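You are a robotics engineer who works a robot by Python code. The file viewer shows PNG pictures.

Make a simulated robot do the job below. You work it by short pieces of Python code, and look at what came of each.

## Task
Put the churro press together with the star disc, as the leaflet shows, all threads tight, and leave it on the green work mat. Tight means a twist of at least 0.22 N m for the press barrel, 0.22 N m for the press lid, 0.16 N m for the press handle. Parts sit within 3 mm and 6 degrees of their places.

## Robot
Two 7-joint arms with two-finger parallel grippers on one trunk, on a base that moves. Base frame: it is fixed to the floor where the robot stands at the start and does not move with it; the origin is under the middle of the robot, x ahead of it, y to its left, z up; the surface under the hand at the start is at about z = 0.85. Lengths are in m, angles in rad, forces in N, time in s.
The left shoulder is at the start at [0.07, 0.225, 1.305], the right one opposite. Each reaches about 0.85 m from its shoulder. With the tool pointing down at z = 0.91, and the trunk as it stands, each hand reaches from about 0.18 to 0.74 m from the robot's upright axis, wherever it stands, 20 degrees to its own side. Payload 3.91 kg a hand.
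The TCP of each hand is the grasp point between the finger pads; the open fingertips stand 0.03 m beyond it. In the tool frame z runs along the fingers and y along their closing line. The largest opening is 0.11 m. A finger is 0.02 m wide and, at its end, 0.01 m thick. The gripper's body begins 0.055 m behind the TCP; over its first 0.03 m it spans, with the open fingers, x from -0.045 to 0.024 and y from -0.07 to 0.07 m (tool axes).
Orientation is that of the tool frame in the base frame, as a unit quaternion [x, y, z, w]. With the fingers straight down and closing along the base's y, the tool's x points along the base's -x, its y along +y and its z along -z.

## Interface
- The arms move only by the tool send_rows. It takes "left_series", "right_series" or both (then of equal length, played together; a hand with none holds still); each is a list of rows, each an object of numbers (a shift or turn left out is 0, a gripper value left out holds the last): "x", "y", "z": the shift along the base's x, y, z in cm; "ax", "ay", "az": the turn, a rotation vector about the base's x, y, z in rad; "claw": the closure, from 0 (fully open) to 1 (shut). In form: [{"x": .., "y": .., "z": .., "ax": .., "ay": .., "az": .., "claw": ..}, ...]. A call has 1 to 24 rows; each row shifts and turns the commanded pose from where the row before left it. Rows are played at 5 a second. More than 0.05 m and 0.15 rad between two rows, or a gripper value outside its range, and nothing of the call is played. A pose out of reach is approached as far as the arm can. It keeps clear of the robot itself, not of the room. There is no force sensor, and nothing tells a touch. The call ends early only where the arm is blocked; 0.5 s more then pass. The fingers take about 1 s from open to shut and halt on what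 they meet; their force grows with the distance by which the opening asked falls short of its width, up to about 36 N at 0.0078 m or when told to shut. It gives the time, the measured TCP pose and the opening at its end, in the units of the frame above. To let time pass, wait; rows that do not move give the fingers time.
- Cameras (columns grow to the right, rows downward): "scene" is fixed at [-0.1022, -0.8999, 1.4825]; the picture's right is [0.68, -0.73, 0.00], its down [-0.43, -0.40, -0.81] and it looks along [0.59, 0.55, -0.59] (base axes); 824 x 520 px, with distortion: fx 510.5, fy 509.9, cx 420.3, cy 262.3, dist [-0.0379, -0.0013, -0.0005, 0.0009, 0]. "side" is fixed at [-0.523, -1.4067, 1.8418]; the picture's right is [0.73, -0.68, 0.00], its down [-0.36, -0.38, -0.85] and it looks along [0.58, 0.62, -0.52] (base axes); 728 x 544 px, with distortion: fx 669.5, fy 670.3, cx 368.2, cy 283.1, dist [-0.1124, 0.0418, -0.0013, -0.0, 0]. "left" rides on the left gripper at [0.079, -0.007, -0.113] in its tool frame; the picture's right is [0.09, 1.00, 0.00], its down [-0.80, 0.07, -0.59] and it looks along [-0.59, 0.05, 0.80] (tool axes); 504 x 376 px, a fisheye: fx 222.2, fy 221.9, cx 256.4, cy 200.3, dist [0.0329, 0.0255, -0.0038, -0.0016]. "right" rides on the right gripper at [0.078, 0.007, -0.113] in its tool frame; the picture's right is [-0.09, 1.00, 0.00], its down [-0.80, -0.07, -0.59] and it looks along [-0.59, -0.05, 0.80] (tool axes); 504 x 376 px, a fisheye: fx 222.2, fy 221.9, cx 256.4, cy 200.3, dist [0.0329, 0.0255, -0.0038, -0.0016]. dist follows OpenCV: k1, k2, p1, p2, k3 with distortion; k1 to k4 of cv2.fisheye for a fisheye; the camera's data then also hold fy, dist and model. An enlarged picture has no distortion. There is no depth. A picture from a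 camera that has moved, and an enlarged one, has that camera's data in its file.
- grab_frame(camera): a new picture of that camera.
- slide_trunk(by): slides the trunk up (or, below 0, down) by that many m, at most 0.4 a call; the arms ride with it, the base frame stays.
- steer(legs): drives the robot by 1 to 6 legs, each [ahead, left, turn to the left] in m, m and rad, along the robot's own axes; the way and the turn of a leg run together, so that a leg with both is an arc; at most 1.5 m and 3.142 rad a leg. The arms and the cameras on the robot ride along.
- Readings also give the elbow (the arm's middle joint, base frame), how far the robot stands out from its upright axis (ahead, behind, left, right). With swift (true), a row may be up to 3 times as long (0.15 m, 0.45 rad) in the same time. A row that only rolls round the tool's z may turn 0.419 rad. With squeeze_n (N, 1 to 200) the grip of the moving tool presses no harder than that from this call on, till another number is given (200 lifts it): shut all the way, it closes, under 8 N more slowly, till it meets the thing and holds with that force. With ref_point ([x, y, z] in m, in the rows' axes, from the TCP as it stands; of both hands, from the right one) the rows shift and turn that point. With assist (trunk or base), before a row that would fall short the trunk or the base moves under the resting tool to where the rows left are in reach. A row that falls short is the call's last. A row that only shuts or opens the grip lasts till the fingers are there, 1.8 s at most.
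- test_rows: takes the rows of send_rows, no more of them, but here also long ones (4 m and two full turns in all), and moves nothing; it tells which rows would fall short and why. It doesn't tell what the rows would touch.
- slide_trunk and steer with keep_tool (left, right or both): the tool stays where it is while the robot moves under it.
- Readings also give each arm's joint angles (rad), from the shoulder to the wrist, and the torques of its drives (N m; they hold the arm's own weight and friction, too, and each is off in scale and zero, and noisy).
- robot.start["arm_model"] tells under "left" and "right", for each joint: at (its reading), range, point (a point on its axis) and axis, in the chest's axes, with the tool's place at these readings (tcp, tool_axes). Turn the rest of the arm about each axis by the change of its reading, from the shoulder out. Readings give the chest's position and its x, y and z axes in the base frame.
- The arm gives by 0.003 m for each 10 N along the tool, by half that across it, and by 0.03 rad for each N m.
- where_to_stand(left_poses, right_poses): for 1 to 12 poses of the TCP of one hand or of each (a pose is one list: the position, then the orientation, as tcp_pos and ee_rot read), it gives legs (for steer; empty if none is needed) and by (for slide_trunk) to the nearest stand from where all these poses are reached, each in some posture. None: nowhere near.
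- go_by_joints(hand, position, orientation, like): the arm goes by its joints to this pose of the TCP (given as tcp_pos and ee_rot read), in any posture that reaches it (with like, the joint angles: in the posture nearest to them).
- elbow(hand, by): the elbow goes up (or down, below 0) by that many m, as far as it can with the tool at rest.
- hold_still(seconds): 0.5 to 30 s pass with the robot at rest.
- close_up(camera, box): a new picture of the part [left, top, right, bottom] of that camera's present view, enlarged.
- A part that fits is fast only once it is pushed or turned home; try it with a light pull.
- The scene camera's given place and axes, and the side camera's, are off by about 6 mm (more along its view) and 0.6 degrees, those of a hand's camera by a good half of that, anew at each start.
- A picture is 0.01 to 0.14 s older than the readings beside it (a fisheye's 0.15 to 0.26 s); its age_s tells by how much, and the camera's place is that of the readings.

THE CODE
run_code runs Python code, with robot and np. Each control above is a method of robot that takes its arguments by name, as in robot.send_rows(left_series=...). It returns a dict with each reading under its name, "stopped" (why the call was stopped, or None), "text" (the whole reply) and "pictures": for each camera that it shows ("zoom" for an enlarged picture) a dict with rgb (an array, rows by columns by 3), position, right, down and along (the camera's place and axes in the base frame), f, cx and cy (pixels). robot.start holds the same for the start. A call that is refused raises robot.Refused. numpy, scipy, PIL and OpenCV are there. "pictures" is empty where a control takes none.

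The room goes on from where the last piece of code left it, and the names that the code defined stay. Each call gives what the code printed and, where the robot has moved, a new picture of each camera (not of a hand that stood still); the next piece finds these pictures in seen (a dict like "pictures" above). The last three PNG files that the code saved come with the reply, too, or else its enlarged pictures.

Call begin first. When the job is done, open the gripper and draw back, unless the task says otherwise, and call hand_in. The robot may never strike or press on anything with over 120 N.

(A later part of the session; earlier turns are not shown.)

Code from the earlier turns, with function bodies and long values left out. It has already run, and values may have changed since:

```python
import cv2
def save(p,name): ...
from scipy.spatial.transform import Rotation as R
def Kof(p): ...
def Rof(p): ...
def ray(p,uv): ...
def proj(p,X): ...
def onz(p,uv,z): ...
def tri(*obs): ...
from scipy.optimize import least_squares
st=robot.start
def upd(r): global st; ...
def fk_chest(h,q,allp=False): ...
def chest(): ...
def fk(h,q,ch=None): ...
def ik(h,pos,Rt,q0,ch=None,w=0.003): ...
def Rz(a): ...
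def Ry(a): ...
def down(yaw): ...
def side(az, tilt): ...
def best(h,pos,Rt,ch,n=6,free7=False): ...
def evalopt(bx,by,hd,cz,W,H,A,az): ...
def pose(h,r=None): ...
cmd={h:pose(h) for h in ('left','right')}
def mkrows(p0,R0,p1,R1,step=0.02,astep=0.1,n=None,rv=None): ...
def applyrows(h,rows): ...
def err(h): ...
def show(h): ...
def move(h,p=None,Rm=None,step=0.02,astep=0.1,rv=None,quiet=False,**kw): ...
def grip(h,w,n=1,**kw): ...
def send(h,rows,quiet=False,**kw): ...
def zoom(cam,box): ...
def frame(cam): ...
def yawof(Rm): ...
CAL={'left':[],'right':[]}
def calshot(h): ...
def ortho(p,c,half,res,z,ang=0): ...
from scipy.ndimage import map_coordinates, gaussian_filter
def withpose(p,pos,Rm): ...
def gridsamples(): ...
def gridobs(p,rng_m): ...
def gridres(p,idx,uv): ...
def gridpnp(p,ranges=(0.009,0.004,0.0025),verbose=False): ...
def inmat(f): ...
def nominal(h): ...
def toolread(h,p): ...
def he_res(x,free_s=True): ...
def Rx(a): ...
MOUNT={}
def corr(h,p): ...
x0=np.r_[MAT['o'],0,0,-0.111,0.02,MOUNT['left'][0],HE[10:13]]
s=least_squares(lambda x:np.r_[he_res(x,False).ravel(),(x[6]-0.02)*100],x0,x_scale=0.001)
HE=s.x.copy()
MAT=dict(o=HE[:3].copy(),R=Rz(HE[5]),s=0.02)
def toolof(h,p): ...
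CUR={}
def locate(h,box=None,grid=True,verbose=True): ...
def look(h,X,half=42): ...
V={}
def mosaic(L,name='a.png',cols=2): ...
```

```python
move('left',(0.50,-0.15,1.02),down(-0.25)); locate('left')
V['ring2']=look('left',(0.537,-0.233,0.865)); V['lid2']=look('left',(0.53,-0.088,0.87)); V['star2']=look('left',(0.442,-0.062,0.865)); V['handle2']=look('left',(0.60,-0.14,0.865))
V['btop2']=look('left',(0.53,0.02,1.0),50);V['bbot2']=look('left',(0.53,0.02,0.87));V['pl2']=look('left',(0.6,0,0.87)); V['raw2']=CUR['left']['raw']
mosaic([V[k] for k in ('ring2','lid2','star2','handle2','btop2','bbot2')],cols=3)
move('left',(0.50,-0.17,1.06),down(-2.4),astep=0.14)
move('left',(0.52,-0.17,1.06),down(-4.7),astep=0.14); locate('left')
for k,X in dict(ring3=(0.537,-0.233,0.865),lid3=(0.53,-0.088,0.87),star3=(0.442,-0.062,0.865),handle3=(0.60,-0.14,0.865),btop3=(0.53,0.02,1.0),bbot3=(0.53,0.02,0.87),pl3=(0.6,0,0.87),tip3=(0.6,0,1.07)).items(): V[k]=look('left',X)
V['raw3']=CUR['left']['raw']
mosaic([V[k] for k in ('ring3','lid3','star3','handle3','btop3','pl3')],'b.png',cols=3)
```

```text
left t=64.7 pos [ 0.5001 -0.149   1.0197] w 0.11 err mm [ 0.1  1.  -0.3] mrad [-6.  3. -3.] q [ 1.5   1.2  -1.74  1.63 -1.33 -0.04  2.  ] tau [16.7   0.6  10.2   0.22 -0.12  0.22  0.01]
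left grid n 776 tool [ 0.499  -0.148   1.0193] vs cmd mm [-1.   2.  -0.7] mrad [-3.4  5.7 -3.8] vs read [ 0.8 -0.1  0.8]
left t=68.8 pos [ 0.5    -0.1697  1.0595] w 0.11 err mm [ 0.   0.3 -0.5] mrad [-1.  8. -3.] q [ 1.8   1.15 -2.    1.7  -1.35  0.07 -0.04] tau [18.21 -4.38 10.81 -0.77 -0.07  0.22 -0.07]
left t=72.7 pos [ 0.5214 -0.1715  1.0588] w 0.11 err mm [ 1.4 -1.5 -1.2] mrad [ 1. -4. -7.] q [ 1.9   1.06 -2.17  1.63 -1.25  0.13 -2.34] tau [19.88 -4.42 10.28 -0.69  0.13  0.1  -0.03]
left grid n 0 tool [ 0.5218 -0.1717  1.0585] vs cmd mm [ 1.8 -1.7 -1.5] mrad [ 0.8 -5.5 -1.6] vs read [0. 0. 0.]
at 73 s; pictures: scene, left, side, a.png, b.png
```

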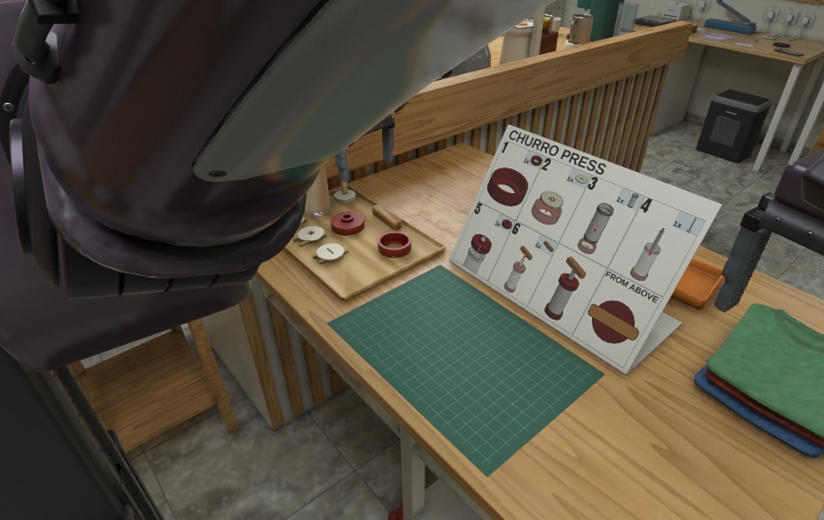

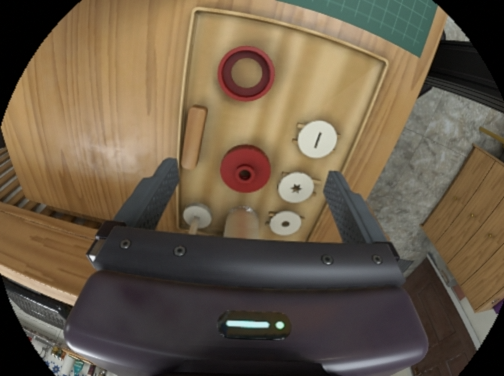

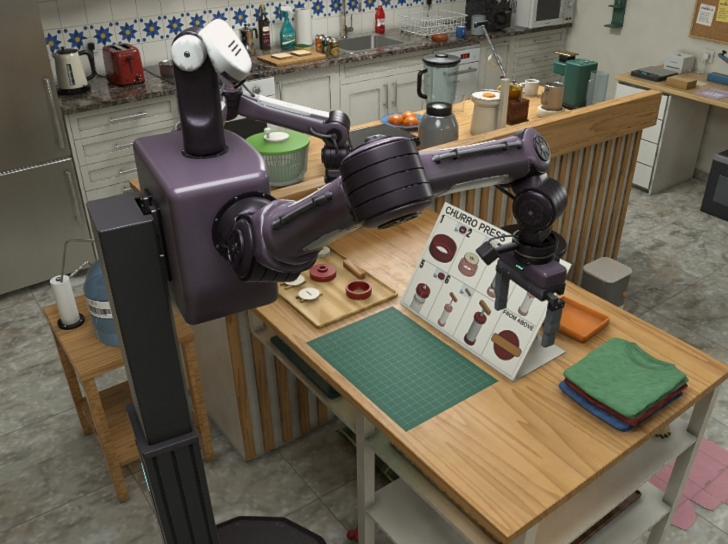

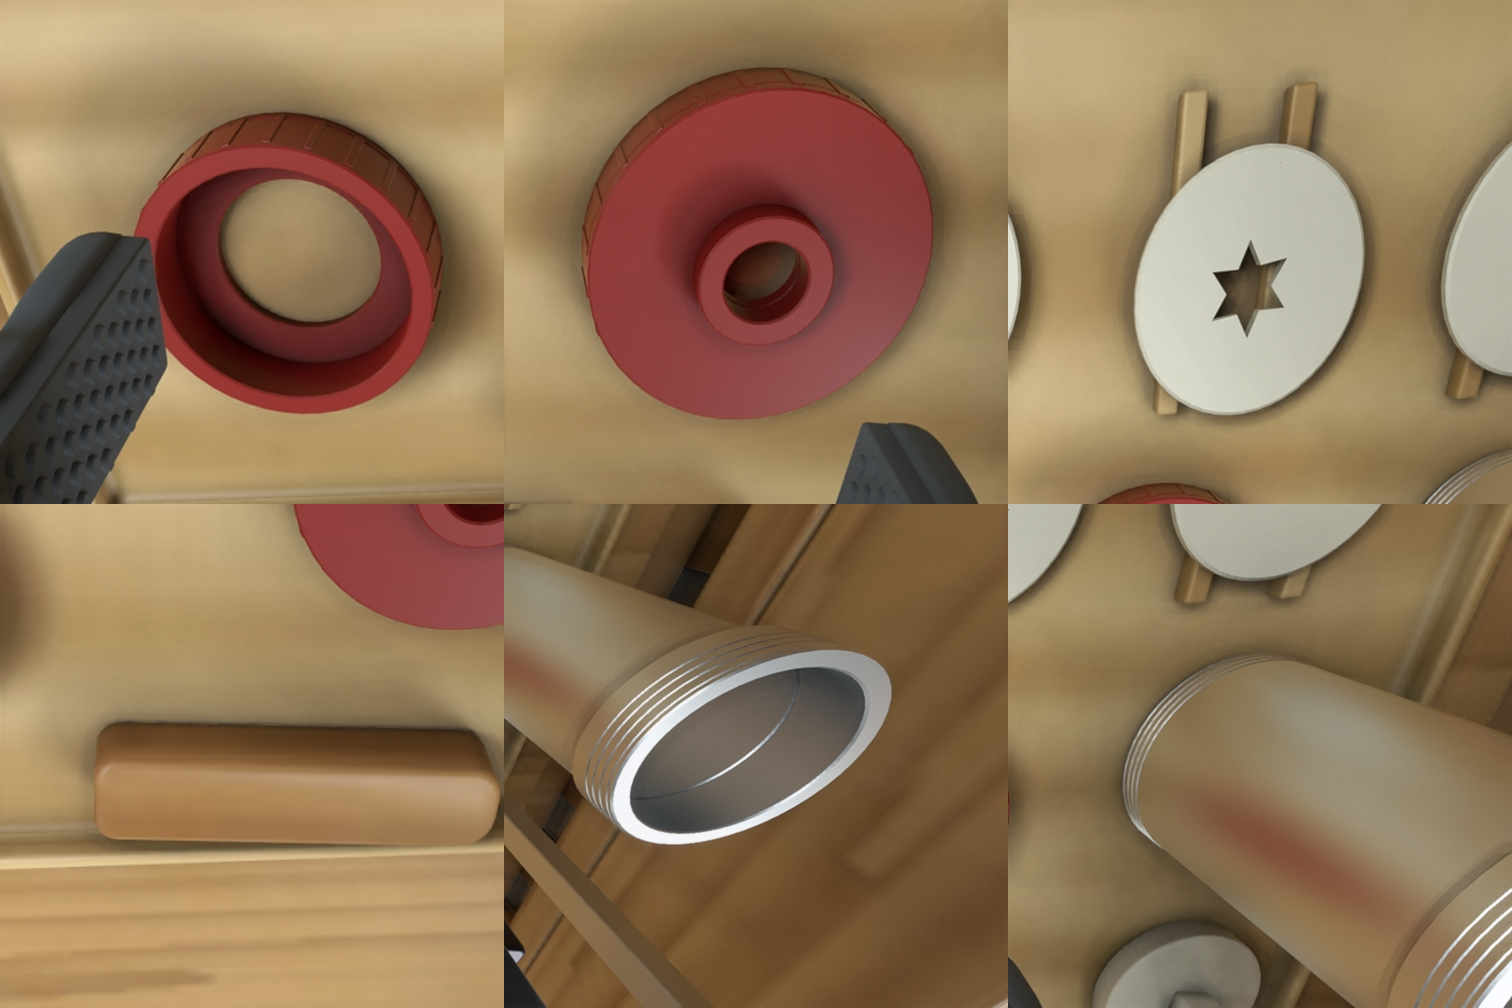

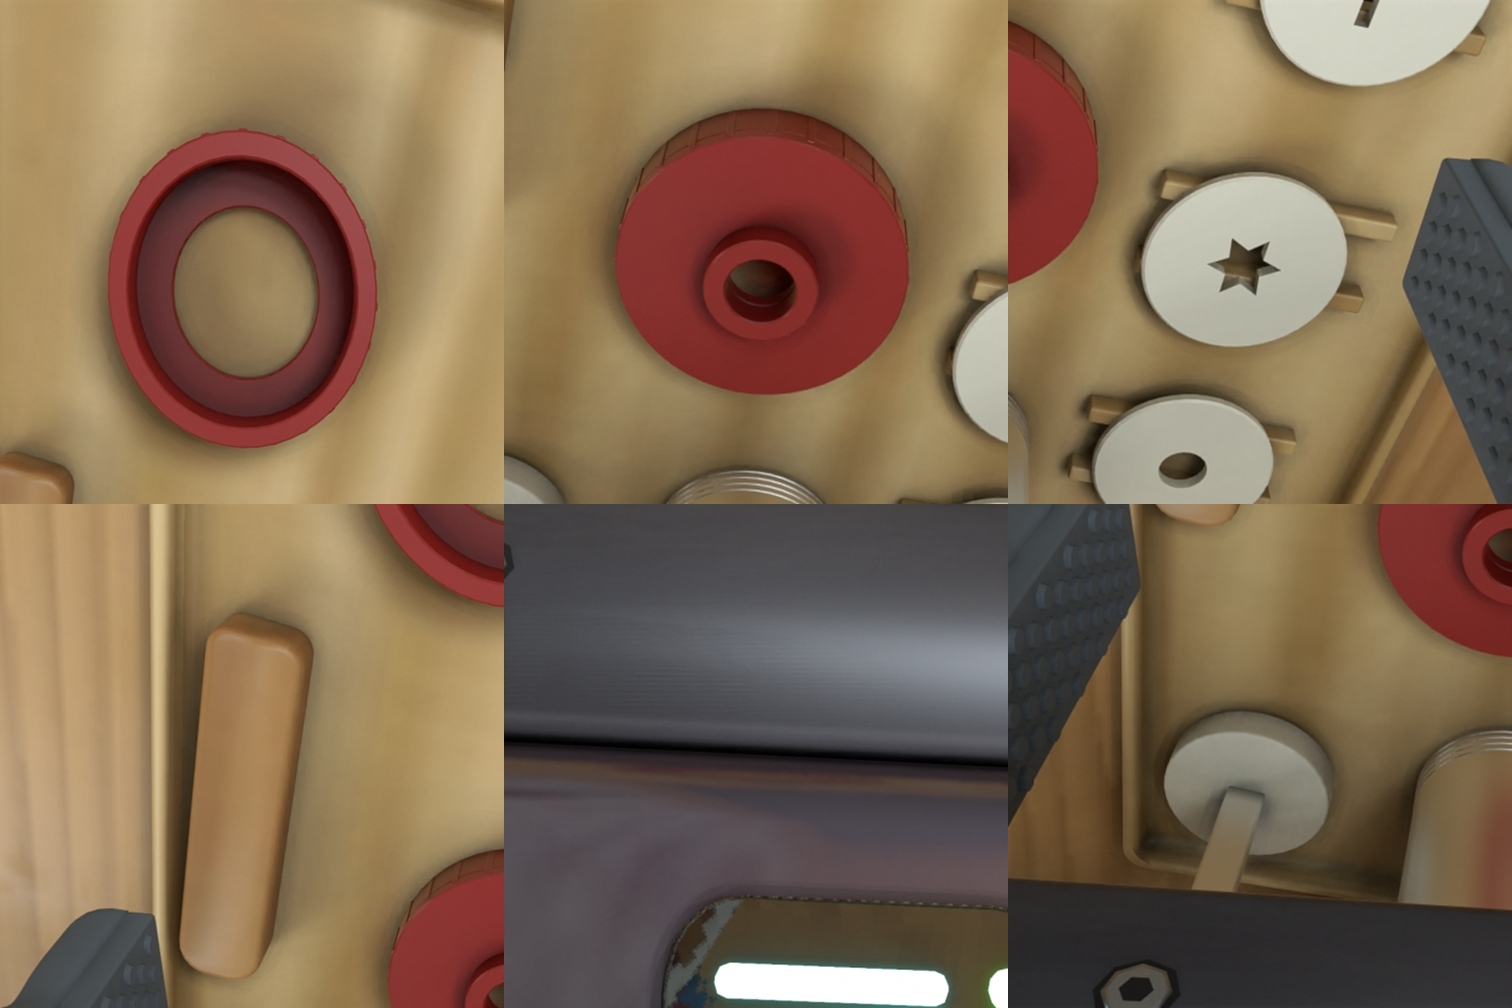

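```python
def circ(c,n=120,a0=0,a1=2*np.pi):
    a=np.linspace(a0,a1,n,endpoint=False); return np.c_[c[0]+c[3]*np.cos(a),c[1]+c[3]*np.sin(a),np.full(n,c[2])]
def cres(c,obs):
    out=[]
    for p,uv in obs:
        if len(uv)==0: continue
        X=np.atleast_2d(onz(p,uv,c[2])); out.append(np.hypot(X[:,0]-c[0],X[:,1]-c[1])-c[3])
    return np.concatenate(out)*1000
def fitc(obs,c0,fix=()):
    c0=np.array(c0,float); fr=[i for i in range(4) if i not in fix]
    def f(x):
        c=c0.copy();c[fr]=x;return cres(c,obs)
    s=least_squares(f,c0[fr],loss='cauchy',f_scale=0.2,x_scale=0.001); c=c0.copy();c[fr]=s.x; return c
def edges(p,c,w=0.0012,n=120,arc=(0,2*np.pi),thr=2.0):
    a=np.linspace(arc[0],arc[1],n,endpoint=False); s=np.linspace(-w,w,41)
    rr=c[3]+s[None,:]; X=np.stack([c[0]+rr*np.cos(a)[:,None],c[1]+rr*np.sin(a)[:,None],np.full((n,41),c[2])],-1)
    u=proj(p,X.reshape(-1,3)); g=gaussian_filter(p['rgb'].astype(float),(0.8,0.8,0))
    pr=np.stack([map_coordinates(g[...,k],[u[:,1],u[:,0]],order=1,mode='nearest') for k in range(3)],-1).reshape(n,41,3)
    u=u.reshape(n,41,2); ds=np.linalg.norm(u[:,-1]-u[:,0],axis=1)/40
    d=gaussian_filter(np.linalg.norm(np.gradient(pr,axis=1),axis=2),(0,1.2))/ds[:,None]; m=d.argmax(1); H,W=p['rgb'].shape[:2]
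    uv=u[np.arange(n),m]; ok=(m>1)&(m<39)&(d.max(1)>thr)&(uv[:,0]>2)&(uv[:,0]<W-3)&(uv[:,1]>2)&(uv[:,1]<H-3)
    return uv[ok]
def refine(views,c,fix=(),ws=(0.0012,0.0007),name='',arcs=None):
    for w in ws:
        obs=[(p,edges(p,c,w,arc=(arcs[i] if arcs else (0,2*np.pi)))) for i,p in enumerate(views)]; c=fitc(obs,c,fix)
    print(name,np.round(c,4),'D=%.2f'%(c[3]*2000),[(len(o[1]),round(float(np.median(abs(cres(c,[o])))),2)) for o in obs if len(o[1])>1]); return c
def draw(p,cs=(),pts=(),col=(0,255,255)):
    im=np.ascontiguousarray(p['rgb']).copy()
    for c in cs:
        for u in proj(p,circ(c,60) if len(np.shape(c))==1 else c): cv2.circle(im,(int(round(u[0]*16)),int(round(u[1]*16))),16,col,-1,cv2.LINE_AA,4)
    for X in pts:
        u=proj(p,X); cv2.drawMarker(im,(int(round(u[0])),int(round(u[1]))),(255,0,255),cv2.MARKER_CROSS,12,1)
    return im
C={}
def init(name,d,c0):
    c=fitc([(V[k],np.array(v,float)) for k,v in d.items()],c0); C[name]=refine([V[k] for k in d],c,name=name); return C[name]
init('ring_in',dict(ring1=[(136,280),(270,151),(403,270),(275,410)],ring2=[(177,235),(270,167),(412,300),(320,393)],ring3=[(128,285),(240,156),(358,290),(245,426)]),(0.54,-0.233,0.877,0.027))
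init('ring_out',dict(ring1=[(111,285),(270,126),(433,275),(275,430)],ring2=[(260,145),(432,310),(305,413)],ring3=[(108,285),(240,131),(377,290),(245,447)]),(0.54,-0.233,0.877,0.033))
init('ring_hole',dict(ring1=[(184,255),(272,172),(357,250),(270,337)],ring2=[(218,240),(290,179),(382,260),(310,326)],ring3=[(174,290),(243,206),(319,290),(246,379)]),(0.54,-0.233,0.857,0.02))
init('lid_out',dict(lid1=[(86,320),(290,112),(403,195),(190,414)],lid2=[(85,280),(280,89),(429,230),(235,419)],lid3=[(112,265),(258,137),(405,265),(262,394)]),(0.53,-0.088,0.872,0.035))
init('lid_hole',dict(lid1=[(216,298),(270,250),(299,273),(243,326)],lid2=[(220,288),(268,241),(306,278),(257,324)],lid3=[(221,291),(256,259),(292,290),(256,322)]),(0.53,-0.088,0.88,0.008))
init('lid_boss',dict(lid1=[(195,305),(280,227),(321,263),(237,344)],lid2=[(197,290),(270,216),(330,272),(255,344)],lid3=[(201,291),(256,240),(313,290),(256,340)]),(0.53,-0.088,0.88,0.012))
init('star',dict(star1=[(66,410),(160,308),(190,350),(100,455)],star2=[(127,305),(270,143),(356,245),(220,414)],star3=[(137,270),(250,176),(339,255),(230,346)]),(0.442,-0.062,0.865,0.026))
mosaic([draw(V['ring1'],[C['ring_in'],C['ring_out'],C['ring_hole']]),draw(V['ring2'],[C['ring_in'],C['ring_out'],C['ring_hole']]),draw(V['lid1'],[C['lid_out'],C['lid_hole'],C['lid_boss']]),draw(V['lid3'],[C['lid_out'],C['lid_hole'],C['lid_boss']]),draw(V['star2'],[C['star']]),draw(V['star3'],[C['star']])],cols=3)
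```

```text
ring_in [ 0.5398 -0.2288  0.8733  0.0309] D=61.90 [(59, 0.34), (120, 0.04), (120, 0.14)]
ring_out [ 0.5395 -0.2287  0.8741  0.0361] D=72.27 [(84, 0.35), (104, 0.22), (120, 0.06)]
ring_hole [ 0.5386 -0.2279  0.8577  0.0205] D=40.96 [(112, 0.1), (110, 0.05), (62, 0.4)]
lid_out [ 0.5281 -0.0836  0.8734  0.0388] D=77.55 [(110, 0.37), (112, 0.11), (40, 0.4)]
lid_hole [ 0.529  -0.0833  0.8803  0.0096] D=19.24 [(61, 0.28), (115, 0.14), (83, 0.43)]
lid_boss [ 0.5281 -0.0834  0.8816  0.0149] D=29.71 [(117, 0.16), (118, 0.11), (34, 0.24)]
star [ 0.4421 -0.057   0.8626  0.03  ] D=60.02 [(69, 0.29), (120, 0.05), (79, 0.31)]
at 73 s; pictures: a.png
```

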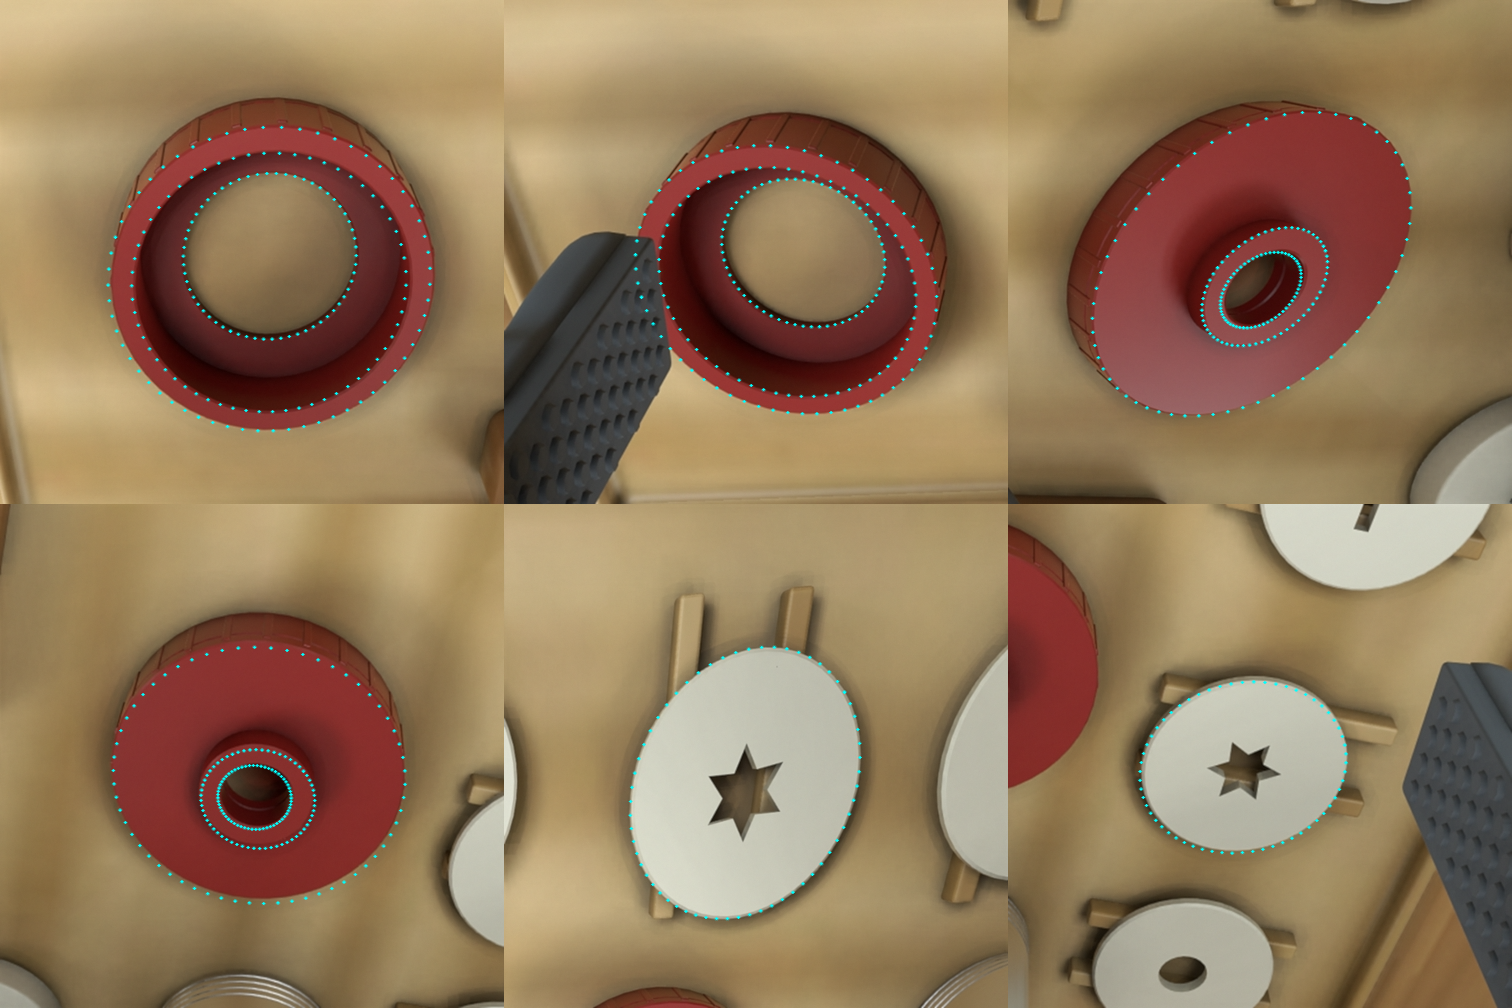

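```python
move('left',(0.46,-0.30,1.04),down(-2.4),astep=0.14,quiet=True)
move('left',(0.42,-0.48,0.96),down(-0.4),astep=0.14); locate('left')
raw=CUR['left']['raw']
Z=[withpose(zoom('left',b),raw['position'],Rof(raw)) for b in ([156,30,356,230],[100,20,260,180],[260,20,420,180],[214,120,298,204],[214,30,298,114],[120,0,380,260])]
for z in Z: print(z['f'],z['cx'],z['cy'])
for off in (0,-0.5):
    print('off',off)
    for z in Z+[raw]:
        z=dict(z); z['cx']+=off; z['cy']+=off
        f=gridpnp(z,(0.004,0.0025),True); print((f['position']-raw['position'])*1000,R.from_matrix(Rof(f)@Rof(raw).T).as_rotvec()*1000)
save(Z[0],'a.png')
```

```text
left t=81.0 pos [ 0.4192 -0.4797  0.9595] w 0.11 err mm [-0.8  0.3 -0.5] mrad [-4.  1. -1.] q [ 1.36  0.35 -1.76  1.5  -1.29 -0.18  2.56] tau [23.36  0.   10.11  1.79  0.02  0.12 -0.08]
left grid n 845 tool [ 0.4196 -0.4793  0.9605] vs cmd mm [-0.4  0.7  0.5] mrad [-2.8  1.5 -1.7] vs read [0.6 0.4 1. ]
430.2 253.0 436.1
444.2 483.3 544.5
434.4 1.8 543.7
1268.2 254.3 482.8
945.9 253.9 889.2
284.9 267.9 404.8
off 0
796 rms 0.04 med 0.03 [-0.0973  0.0675 -0.0143] [-0.3327 -0.3498 -0.0194]
564 rms 0.03 med 0.02 [0.0418 0.0358 0.0259] [-0.0788  0.4528 -0.1278]
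377 rms 0.03 med 0.02 [-0.0086  0.2259  0.0539] [-1.287   0.0354 -0.0796]
149 rms 0.04 med 0.02 [-0.1589 -0.0125 -0.4942] [-0.5513 -0.5895 -0.1698]
117 rms 0.06 med 0.05 [-0.1513 -0.1608 -0.2918] [ 0.2837 -0.1798 -0.196 ]
1144 rms 0.05 med 0.03 [-0.0719  0.099  -0.0054] [-0.3545 -0.3089 -0.0057]
625 rms 0.09 med 0.06 [0.0044 0.7456 0.2421] [-2.0857 -1.7542  0.1893]
off -0.5
796 rms 0.03 med 0.02 [-0.135  -0.0346 -0.1596] [-0.5586  0.5354 -0.3974]
565 rms 0.03 med 0.02 [-0.1405 -0.0294 -0.2504] [-0.6225  0.6025 -0.3449]
377 rms 0.02 med 0.02 [-0.0265 -0.1102 -0.1735] [-0.3528  0.9696 -0.3507]
149 rms 0.03 med 0.02 [-0.1337 -0.0054 -0.5069] [-0.7831 -0.0609 -0.3943]
118 rms 0.05 med 0.04 [-0.0785 -0.1803 -0.3525] [ 0.0729  0.6129 -0.3365]
1144 rms 0.04 med 0.02 [-0.1449 -0.101  -0.2322] [-0.4883  0.8623 -0.4609]
626 rms 0.10 med 0.07 [-0.2398  0.6931  0.0963] [-3.1702 -0.1269 -0.7012]
at 82 s; pictures: scene, left, side, a.png
```

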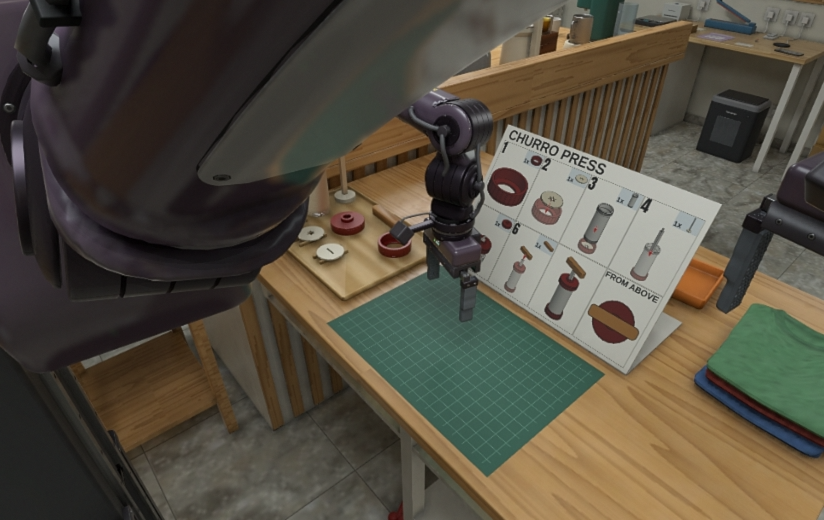

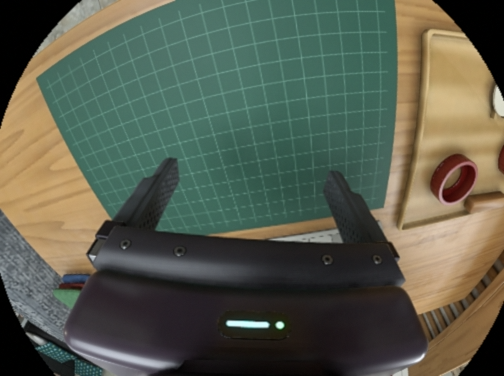

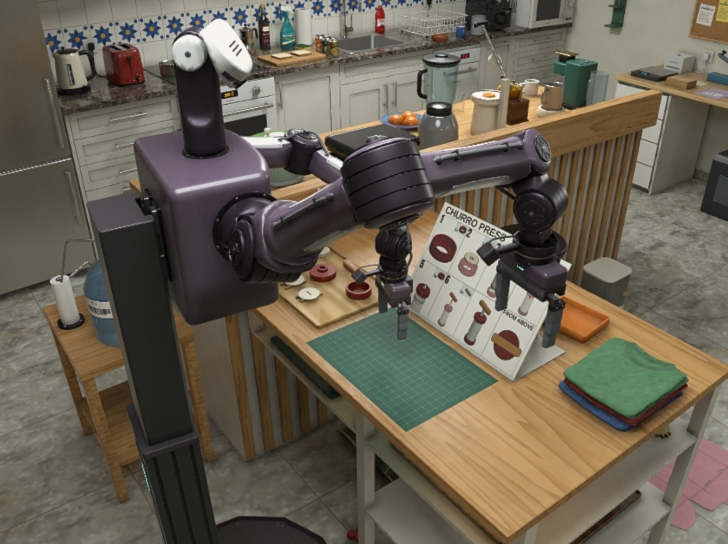

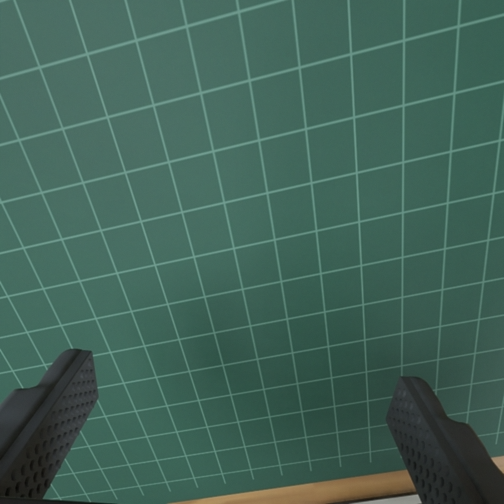

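```python
INTR={'left':np.zeros(3),'right':np.zeros(3),'scene':np.zeros(3),'side':np.zeros(3)}
def fixz(z,k):
    z=dict(z)
    if 'f0' not in z: z['f0']=(z['f'],z['cx'],z['cy'])
    f,cx,cy=z['f0']; z['f']=f*(1+k[0]); z['cx']=cx-0.5+f*k[1]; z['cy']=cy-0.5+f*k[2]; return z
def fitintr(fits):
    def res(x):
        out=[]
        for i,f in enumerate(fits):
            y=x[3+6*i:9+6*i]; p=withpose(fixz(f,x[:3]),f['position']+y[:3],R.from_rotvec(y[3:]).as_matrix()@Rof(f))
            out.append(gridres(p,f['gobs'][0][::3],f['gobs'][1][::3]))
        return np.concatenate(out)
    s=least_squares(res,np.zeros(3+6*len(fits)),loss='soft_l1',f_scale=0.1,x_scale=0.001)
    print('intr',s.x[:3]*1000,np.median(abs(s.fun))); return s.x[:3]
INTR['left']=fitintr([gridpnp(corr('left',c['z']),(0.004,0.0025)) for c in CAL['left'][::2]]+[gridpnp(z,(0.004,0.0025)) for z in Z])
for c in CAL['left']:
    c['fit']=gridpnp(fixz(corr('left',c['z']),INTR['left']),(0.004,0.0025),verbose=False); c['m']=inmat(c['fit'])
for fs in (True,False):
    s=least_squares(lambda x:np.r_[he_res(x,fs).ravel(),(x[6]-0.02)*100],HE,x_scale=0.001); print(s.x,s.x[6]*1000, he_res(s.x,fs).std(0))
HE=s.x.copy()
for z in Z:
    f=gridpnp(fixz(z,INTR['left']),(0.004,0.0025),True); print((f['position']-raw['position'])*1000,R.from_matrix(Rof(f)@Rof(raw).T).as_rotvec()*1000)
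MOUNT['left']=(HE[7:10],R.from_rotvec(HE[10:13]).as_matrix())
MAT=dict(o=HE[:3].copy(),R=Rz(HE[5]),s=0.02)
def zoom(cam,box):
    return fixz(robot.close_up(camera=cam,box=[int(round(b)) for b in box])['pictures']['zoom'],INTR[cam])
```

```text
intr [-0.4065  0.4664  0.1356] 0.015226220621993827
[ 0.5427 -0.354   0.8511  0.0001 -0.0002 -0.1134  0.0199  0.0809 -0.0049 -0.1113 -0.5138 -0.4704  1.4246] 19.94494266712708 [1.292  1.1555 1.1321 0.7456 0.6981 0.8289]
[ 0.5431 -0.3537  0.8508  0.0001 -0.0002 -0.1134  0.02    0.0811 -0.0049 -0.1116 -0.5138 -0.4704  1.4246] 20.0 [1.2925 1.1422 1.1701 0.7456 0.6981 0.8289]
796 rms 0.03 med 0.01 [-0.0561 -0.0139 -0.1949] [-0.3715  0.4885 -0.2476]
564 rms 0.02 med 0.01 [-0.0018 -0.0211 -0.2328] [-0.3122  0.8452 -0.2581]
377 rms 0.02 med 0.01 [ 0.0415  0.001  -0.1787] [-0.6127  0.8831 -0.2388]
149 rms 0.04 med 0.02 [-0.1004 -0.0341 -0.5851] [-0.4106 -0.3788 -0.1314]
117 rms 0.06 med 0.05 [-0.0841 -0.1827 -0.394 ] [ 0.3522  0.1984 -0.2142]
1144 rms 0.03 med 0.01 [-0.063  -0.067  -0.2664] [-0.3608  0.8532 -0.3428]
at 82 s; pictures: none, as the robot has not moved
```

```python
move('left',(0.50,-0.22,1.02),down(-0.4))
cmd['right']=pose('right')
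print(robot.test_rows(right_series=mkrows(*cmd['right'],(0.38,-0.62,1.03),down(-0.25)))['text'])
move('right',(0.38,-0.62,1.03),down(-0.25)); calshot('right')
for p,y in [((0.39,-0.60,0.95),-0.25),((0.39,-0.60,0.95),0.7),((0.39,-0.60,0.95),1.6),((0.39,-0.60,0.95),2.5),((0.39,-0.60,0.95),3.3),((0.39,-0.60,0.95),4.1),((0.39,-0.58,1.02),4.1)]:
    move('right',p,down(y),astep=0.14); calshot('right')
```

```text
left t=84.9 pos [ 0.5029 -0.2185  1.0197] w 0.11 err mm [ 2.9  1.5 -0.3] mrad [-6.  1. -3.] q [ 1.58  1.04 -1.83  1.66 -1.31 -0.02  2.04] tau [19.38 -0.54 10.48  0.27 -0.05  0.09 -0.04]
right hand would fall short: row 17, 18, 19, 20 (row 17: joint 1, 2 at its end (1 is at the shoulder); short by 0.013 m and 0.0 rad; another posture of the arm reaches the last pose; with assist the robot looks for a place from which the rows are in reach)
NOTE ['right hand out of reach, approached as far as the arm can: row 17 (row 17: joint 1, 2 at its end (1 is at the shoulder); short by 0.017 m and 0.0 rad)']
right t=89.4 pos [ 0.3607 -0.678   1.0743] w 0.1103 err mm [-19.3 -58.   44.3] mrad [-0.  0. -3.] q [-1.16  2.55  0.97  1.9  -1.12  0.21  2.82] tau [16.17 -0.04  6.32 -1.67  0.03  0.06 -0.08]
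NOTE ['right hand out of reach, approached as far as the arm can: row 1 (row 1: joint 1, 2 at its end (1 is at the shoulder); short by 0.01 m and 0.0 rad)']
right t=90.6 pos [ 0.3587 -0.6786  1.0657] w 0.1103 err mm [-31.3 -78.6 115.7] mrad [ 8. -3. -3.] q [-1.17  2.54  0.96  1.9  -1.1   0.19  2.82] tau [16.12 -0.05  6.5  -1.57  0.03  0.1  -0.08]
right t=92.8 pos [ 0.359  -0.6787  1.0667] w 0.1103 err mm [-31.  -78.7 116.7] mrad [10.  8.  4.] q [-1.14  2.56  0.93  1.9  -1.08  0.22  1.87] tau [16.05  0.81  6.06 -1.68  0.08  0.09 -0.08]
right t=95.2 pos [ 0.3587 -0.6792  1.0663] w 0.1103 err mm [-31.3 -79.2 116.3] mrad [11. 11. -4.] q [-1.15  2.56  0.93  1.89 -1.08  0.22  0.97] tau [16.22 -0.06  6.4  -1.47 -0.1   0.06 -0.02]
right t=97.6 pos [ 0.3591 -0.6788  1.0671] w 0.1103 err mm [-30.9 -78.8 117.1] mrad [ 2. 12. -1.] q [-1.16  2.56  0.94  1.89 -1.1   0.21  0.06] tau [16.22  0.31  6.51 -1.31 -0.06  0.06 -0.03]
right t=99.8 pos [ 0.3564 -0.6787  1.0675] w 0.1103 err mm [-33.6 -78.7 117.5] mrad [-2.  2.  2.] q [-1.16  2.55  0.94  1.9  -1.1   0.2  -0.73] tau [15.24  0.82  6.29 -1.54  0.05 -0.01 -0.04]
right t=102.1 pos [ 0.3588 -0.6794  1.0678] w 0.1103 err mm [-31.2 -79.4 117.8] mrad [-9. -0.  2.] q [-1.16  2.56  0.94  1.9  -1.1   0.19 -1.53] tau [16.21  0.27  6.51 -1.35 -0.04  0.1  -0.03]
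right t=103.8 pos [ 0.3586 -0.66    1.1366] w 0.1103 err mm [-31.4 -80.  116.6] mrad [-11.  -1.   0.] q [-1.06  2.56  1.08  1.93 -1.25  0.31 -1.49] tau [14.68  0.64  6.4  -2.84 -0.03  0.14 -0.06]
at 104 s; pictures: scene, right, left, side, 172_zoom.png, 176_zoom.png, 180_zoom.png
```

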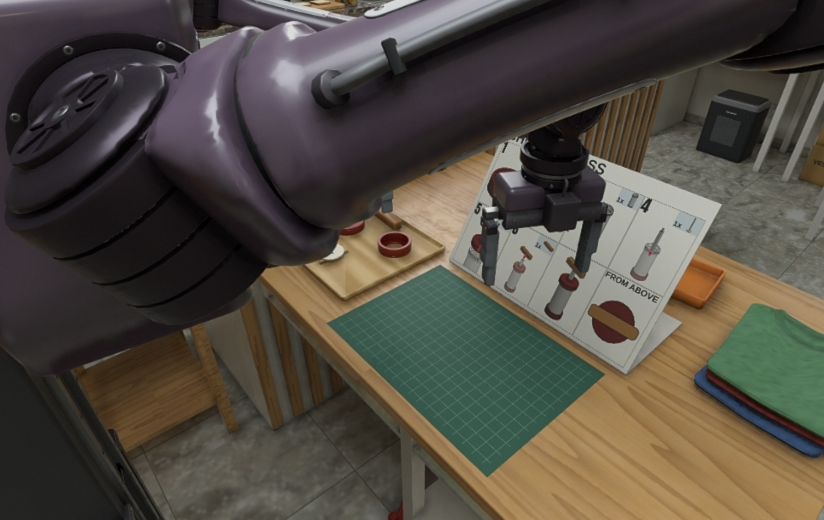

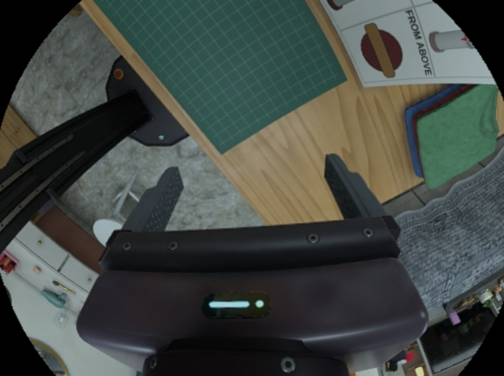

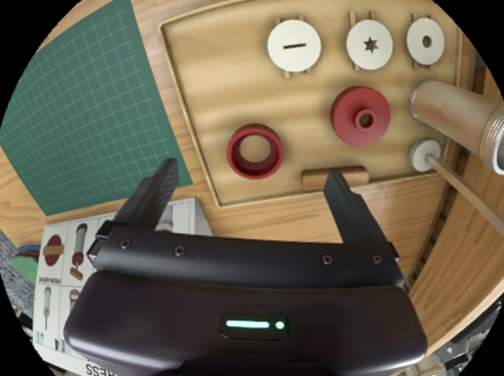

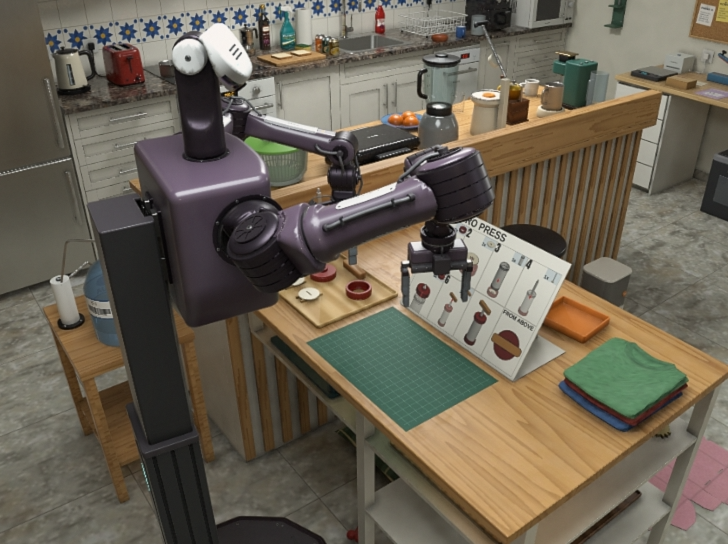

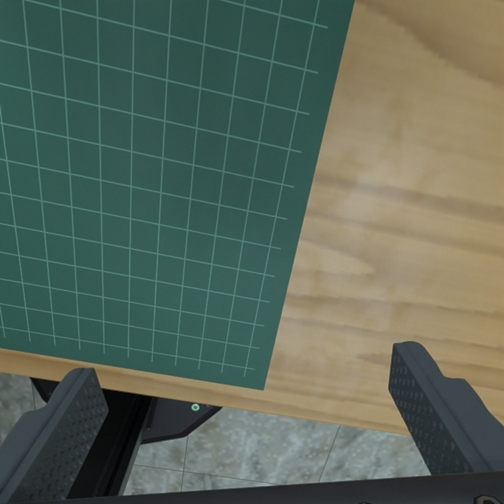

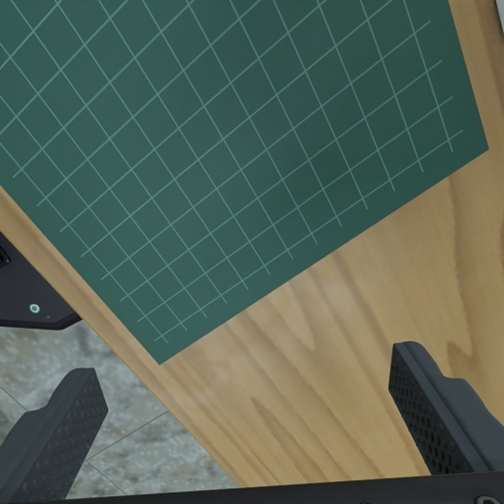

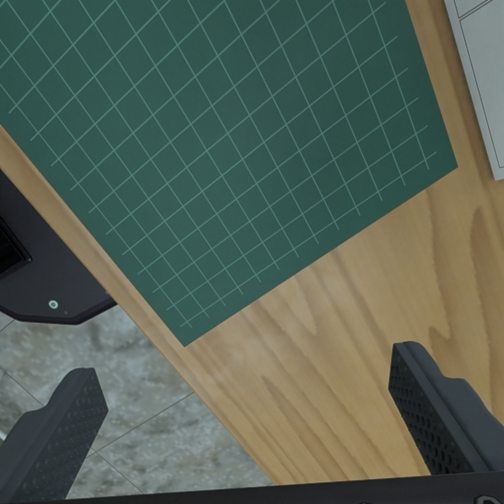

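```python
def send(h,rows,quiet=False,**kw):
    for i in range(0,len(rows),24):
        r=upd(robot.send_rows(**{h+'_series':rows[i:i+24]},**kw))
        extra=[l for l in r['text'].split('\n') if 'joints allow' not in l and not any(l.startswith(k) for k in ('clock','left_','right_','trunk travel','robot x','stands out','chest '))]
        if r['stopped'] or any('reach' in l or 'short' in l for l in extra):
            print('STOPPED',r['stopped'],extra); show(h); cmd[h]=pose(h); raise RuntimeError('stopped')
        applyrows(h,rows[i:i+24])
        if extra: print('NOTE',extra)
    if not quiet: show(h)
    return r
cmd['right']=pose('right')
tp=np.array([0.34,-0.62,1.06]); tR=side(1.0,0.55)
q1,e,m=ik('right',tp,tR,np.array([0.81,0.6,-1.75,1.5,0,0,-2.26])); print(q1,e,m)
q0=np.array(st['right_joint angles'])
for t in np.linspace(0,1,9):
    p,Rm,pts=fk('right',q0+(q1-q0)*t); print(np.round(p,2),np.round(Rm[:,2],2),'elbow',np.round(pts[3],2),'wrist',np.round(pts[5],2))
```

```text
[ 0.7339  1.2602 -1.2156  2.0966 -0.4346  0.1755 -2.2117] 3.2376872854740694e-06 0.41664245268070044
[ 0.36 -0.66  1.14] [ 0.   -0.01 -1.  ] elbow [ 0.16 -0.85  1.48] wrist [ 0.35 -0.66  1.33]
[ 0.36 -0.76  1.15] [ 0.08 -0.05 -1.  ] elbow [ 0.1  -0.88  1.51] wrist [ 0.34 -0.75  1.34]
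[ 0.34 -0.84  1.15] [ 0.15 -0.04 -0.99] elbow [ 0.03 -0.9   1.51] wrist [ 0.31 -0.83  1.34]
[ 0.31 -0.88  1.14] [ 0.23  0.03 -0.97] elbow [-0.02 -0.92  1.49] wrist [ 0.27 -0.88  1.33]
[ 0.29 -0.89  1.12] [ 0.33  0.14 -0.94] elbow [-0.07 -0.93  1.46] wrist [ 0.23 -0.91  1.29]
[ 0.29 -0.86  1.08] [ 0.42  0.28 -0.87] elbow [-0.09 -0.94  1.41] wrist [ 0.21 -0.91  1.25]
[ 0.31 -0.8   1.06] [ 0.48  0.43 -0.76] elbow [-0.09 -0.94  1.36] wrist [ 0.22 -0.88  1.21]
[ 0.33 -0.71  1.05] [ 0.5   0.58 -0.64] elbow [-0.07 -0.94  1.32] wrist [ 0.23 -0.82  1.18]
[ 0.34 -0.62  1.06] [ 0.46  0.72 -0.52] elbow [-0.02 -0.94  1.29] wrist [ 0.25 -0.76  1.16]
at 104 s; pictures: none, as the robot has not moved
```

```python
def gojoints(h,p,Rm,like):
    r=upd(robot.go_by_joints(hand=h,position=[float(x) for x in p],orientation=[float(x) for x in R.from_matrix(Rm).as_quat()],like=[float(x) for x in like]))
    print(r['stopped']); cmd[h]=(np.array(p,float),Rm); show(h)
gojoints('right',tp,tR,q1); calshot('right')
for p,Rt in [((0.37,-0.56,0.97),side(1.0,0.55)),((0.37,-0.56,0.97),side(0.4,0.55)),((0.39,-0.52,0.97),side(1.4,0.7)),((0.39,-0.52,0.97),side(1.0,0.2))]:
    move('right',p,Rt,astep=0.12); calshot('right')
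```

```text
None
right t=109.0 pos [ 0.3394 -0.6208  1.0608] w 0.1103 err mm [-0.6 -0.8  0.8] mrad [-4.  2. -0.] q [ 0.67  1.26 -1.14  2.11 -0.46  0.16 -2.22] tau [ 9.27  5.37  6.81  3.58  1.29  0.63 -0.11]
right t=111.1 pos [ 0.3721 -0.5592  0.9702] w 0.1103 err mm [2.1 0.8 0.2] mrad [-4.  2. -0.] q [ 0.64  0.94 -1.28  1.85 -0.37  0.06 -2.37] tau [10.61  3.95  6.47  5.48  1.25  0.57 -0.06]
right t=113.0 pos [ 0.3683 -0.561   0.9701] w 0.1103 err mm [-1.7 -1.   0.1] mrad [-2.  4.  1.] q [ 0.36  0.88 -1.28  2.03  0.2  -0.52 -2.38] tau [ 8.34  2.37  4.73  6.83  1.18  0.68 -0.11]
right t=115.7 pos [ 0.3903 -0.521   0.9701] w 0.1103 err mm [ 0.3 -1.   0.1] mrad [-4.  2. -2.] q [ 0.9   0.68 -1.35  1.61 -0.81  0.18 -2.51] tau [14.9   0.7   6.9   4.24  0.84  0.68 -0.11]
right t=117.8 pos [ 0.3895 -0.5207  0.9702] w 0.1103 err mm [-0.5 -0.7  0.2] mrad [ 1.  2. -1.] q [ 0.44  0.78 -1.18  1.67 -0.17  0.35 -2.52] tau [10.27  2.16  5.56  6.02  1.12  0.89 -0.04]
at 118 s; pictures: scene, right, side, 193_zoom.png, 197_zoom.png, 201_zoom.png
```

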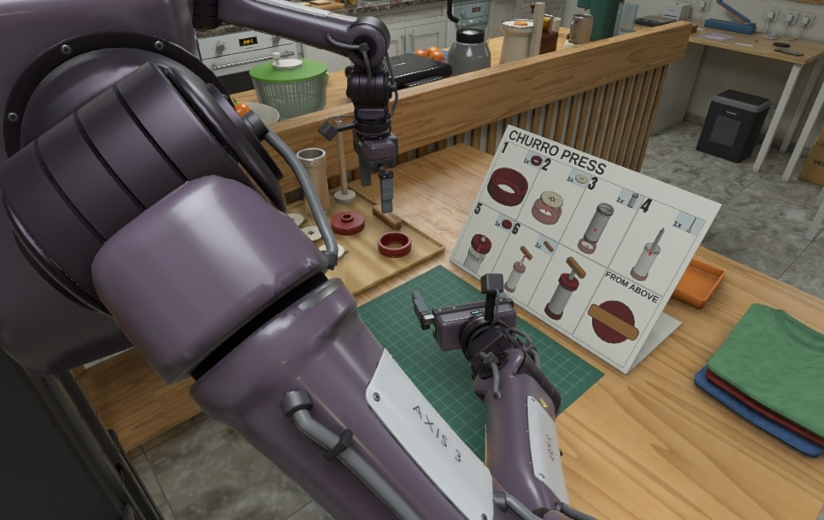

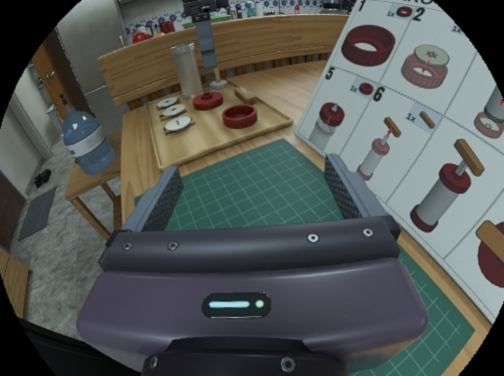

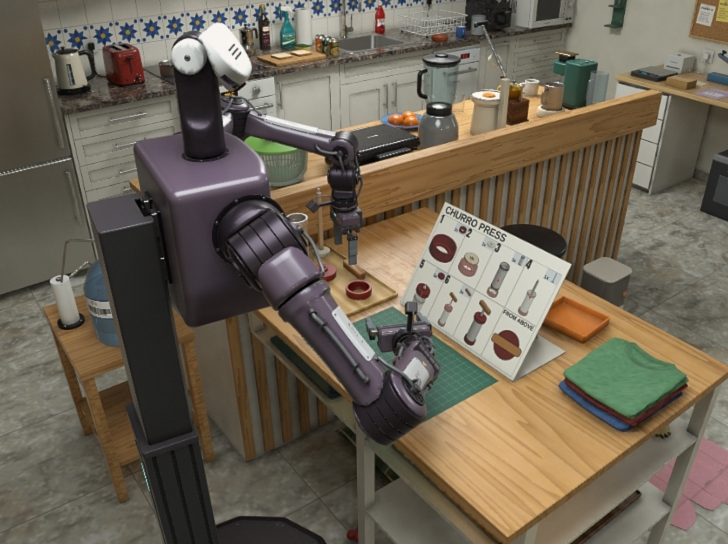

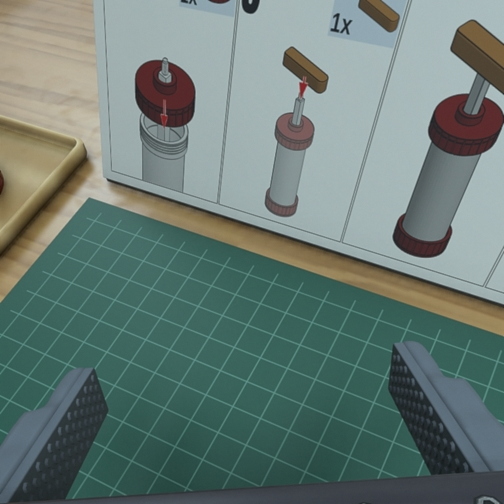

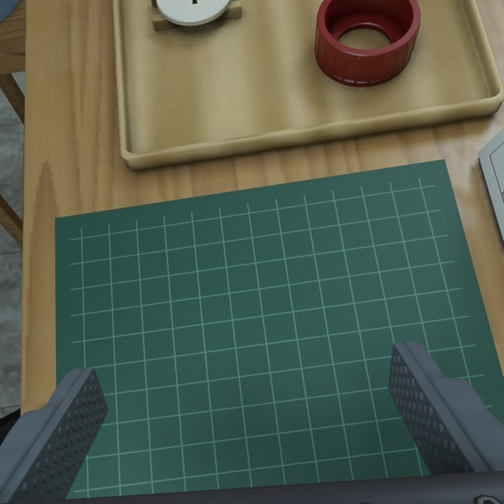

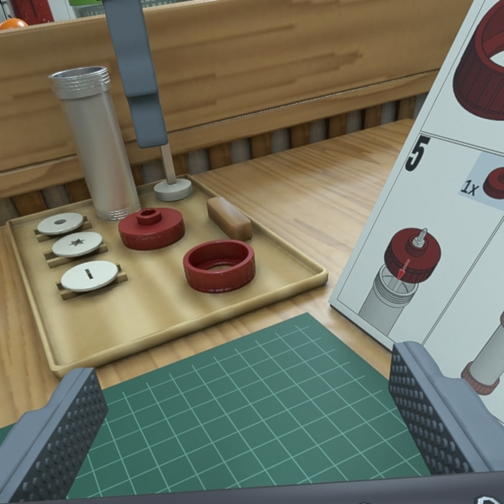

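```python
MOUNT['right']=nominal('right'); print(MOUNT['right'])
for it in range(2):
    good=[]
    for c in CAL['right']:
        z=corr('right',c['z'])
        try: c['fit']=gridpnp(z,(0.009,0.004,0.0025) if it==0 else (0.005,0.0025),verbose=True)
        except Exception as e: print('fail',e); continue
        f=c['fit']; pt,Rt=toolread('right',c['z'])
        c['t']=(f['position']-pt)@Rt; c['Rc']=Rt.T@Rof(f); p2,R2=c['pose']; c['t2']=(f['position']-p2)@R2; c['Rc2']=R2.T@Rof(f)
        print(c['t']*1000,R.from_matrix(c['Rc']).as_rotvec()); good.append(c)
    t=np.median([c['t'] for c in good]+[c['t2'] for c in good],0)
    good=[c for c in good if np.linalg.norm(c['t']-t)<0.004]
    MOUNT['right']=(np.mean([c['t'] for c in good]+[c['t2'] for c in good],0),R.from_matrix([c['Rc'] for c in good]+[c['Rc2'] for c in good]).mean().as_matrix())
    print(len(good),MOUNT['right'][0])
INTR['right']=fitintr([c['fit'] for c in good])
```

```text
(array([ 0.0786,  0.0073, -0.1136]), array([[-0.0875, -0.8012, -0.592 ],
       [ 0.9962, -0.0699, -0.0526],
       [ 0.0008, -0.5943,  0.8042]]))
736 rms 0.02 med 0.02 [  77.9136    9.729  -116.6989] [-0.4838 -0.5209  1.5964]
732 rms 0.03 med 0.01 [  78.1796   11.1984 -117.8807] [-0.482  -0.5222  1.5966]
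897 rms 0.04 med 0.02 [  79.4747    9.6791 -119.2999] [-0.4812 -0.5228  1.5953]
932 rms 0.05 med 0.02 [  79.4921    8.4989 -117.6761] [-0.4802 -0.5244  1.5952]
801 rms 0.03 med 0.01 [  80.2524    9.5948 -117.8345] [-0.4802 -0.5217  1.5963]
613 rms 0.02 med 0.02 [  81.0113   10.9896 -116.446 ] [-0.4813 -0.5222  1.5947]
553 rms 0.03 med 0.02 [  79.622    11.3153 -116.7226] [-0.4825 -0.5244  1.5951]
690 rms 0.02 med 0.02 [  81.6615   10.6091 -117.4292] [-0.4829 -0.5221  1.5966]
980 rms 0.06 med 0.01 [  80.242    11.6838 -118.3086] [-0.4797 -0.5261  1.5966]
773 rms 0.09 med 0.02 [  80.528    11.8275 -115.9595] [-0.4804 -0.5214  1.5961]
672 rms 0.04 med 0.01 [  79.5936   11.623  -116.8509] [-0.482  -0.5236  1.5971]
678 rms 0.14 med 0.01 [  80.3047   12.1225 -117.222 ] [-0.4796 -0.5258  1.5944]
411 rms 0.18 med 0.02 [  80.4754   11.3522 -116.3439] [-0.4804 -0.5236  1.5965]
13 [ 0.0799  0.0108 -0.1173]
736 rms 0.02 med 0.02 [  77.9135    9.7289 -116.6988] [-0.4838 -0.5209  1.5964]
732 rms 0.03 med 0.01 [  78.1792   11.1985 -117.8807] [-0.482  -0.5222  1.5966]
897 rms 0.04 med 0.02 [  79.4749    9.6793 -119.3   ] [-0.4812 -0.5228  1.5953]
932 rms 0.05 med 0.02 [  79.4921    8.4987 -117.6761] [-0.4802 -0.5244  1.5952]
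801 rms 0.03 med 0.01 [  80.2525    9.5949 -117.8343] [-0.4802 -0.5217  1.5963]
613 rms 0.02 med 0.02 [  81.0114   10.9895 -116.4461] [-0.4813 -0.5222  1.5947]
553 rms 0.03 med 0.02 [  79.6219   11.3151 -116.7226] [-0.4825 -0.5244  1.5951]
690 rms 0.02 med 0.02 [  81.6618   10.6091 -117.4293] [-0.4829 -0.5221  1.5966]
980 rms 0.06 med 0.01 [  80.2419   11.6838 -118.3087] [-0.4797 -0.5261  1.5966]
773 rms 0.09 med 0.02 [  80.5278   11.8276 -115.9594] [-0.4804 -0.5214  1.5961]
672 rms 0.04 med 0.01 [  79.5931   11.6236 -116.8507] [-0.482  -0.5236  1.5971]
678 rms 0.14 med 0.01 [  80.3045   12.1224 -117.2218] [-0.4796 -0.5258  1.5944]
410 rms 0.18 med 0.02 [  80.4787   11.3494 -116.3421] [-0.4804 -0.5236  1.5965]
13 [ 0.0799  0.0108 -0.1173]
intr [-0.3232  0.4598  0.2239] 0.01461222091689761
at 118 s; pictures: none, as the robot has not moved
```

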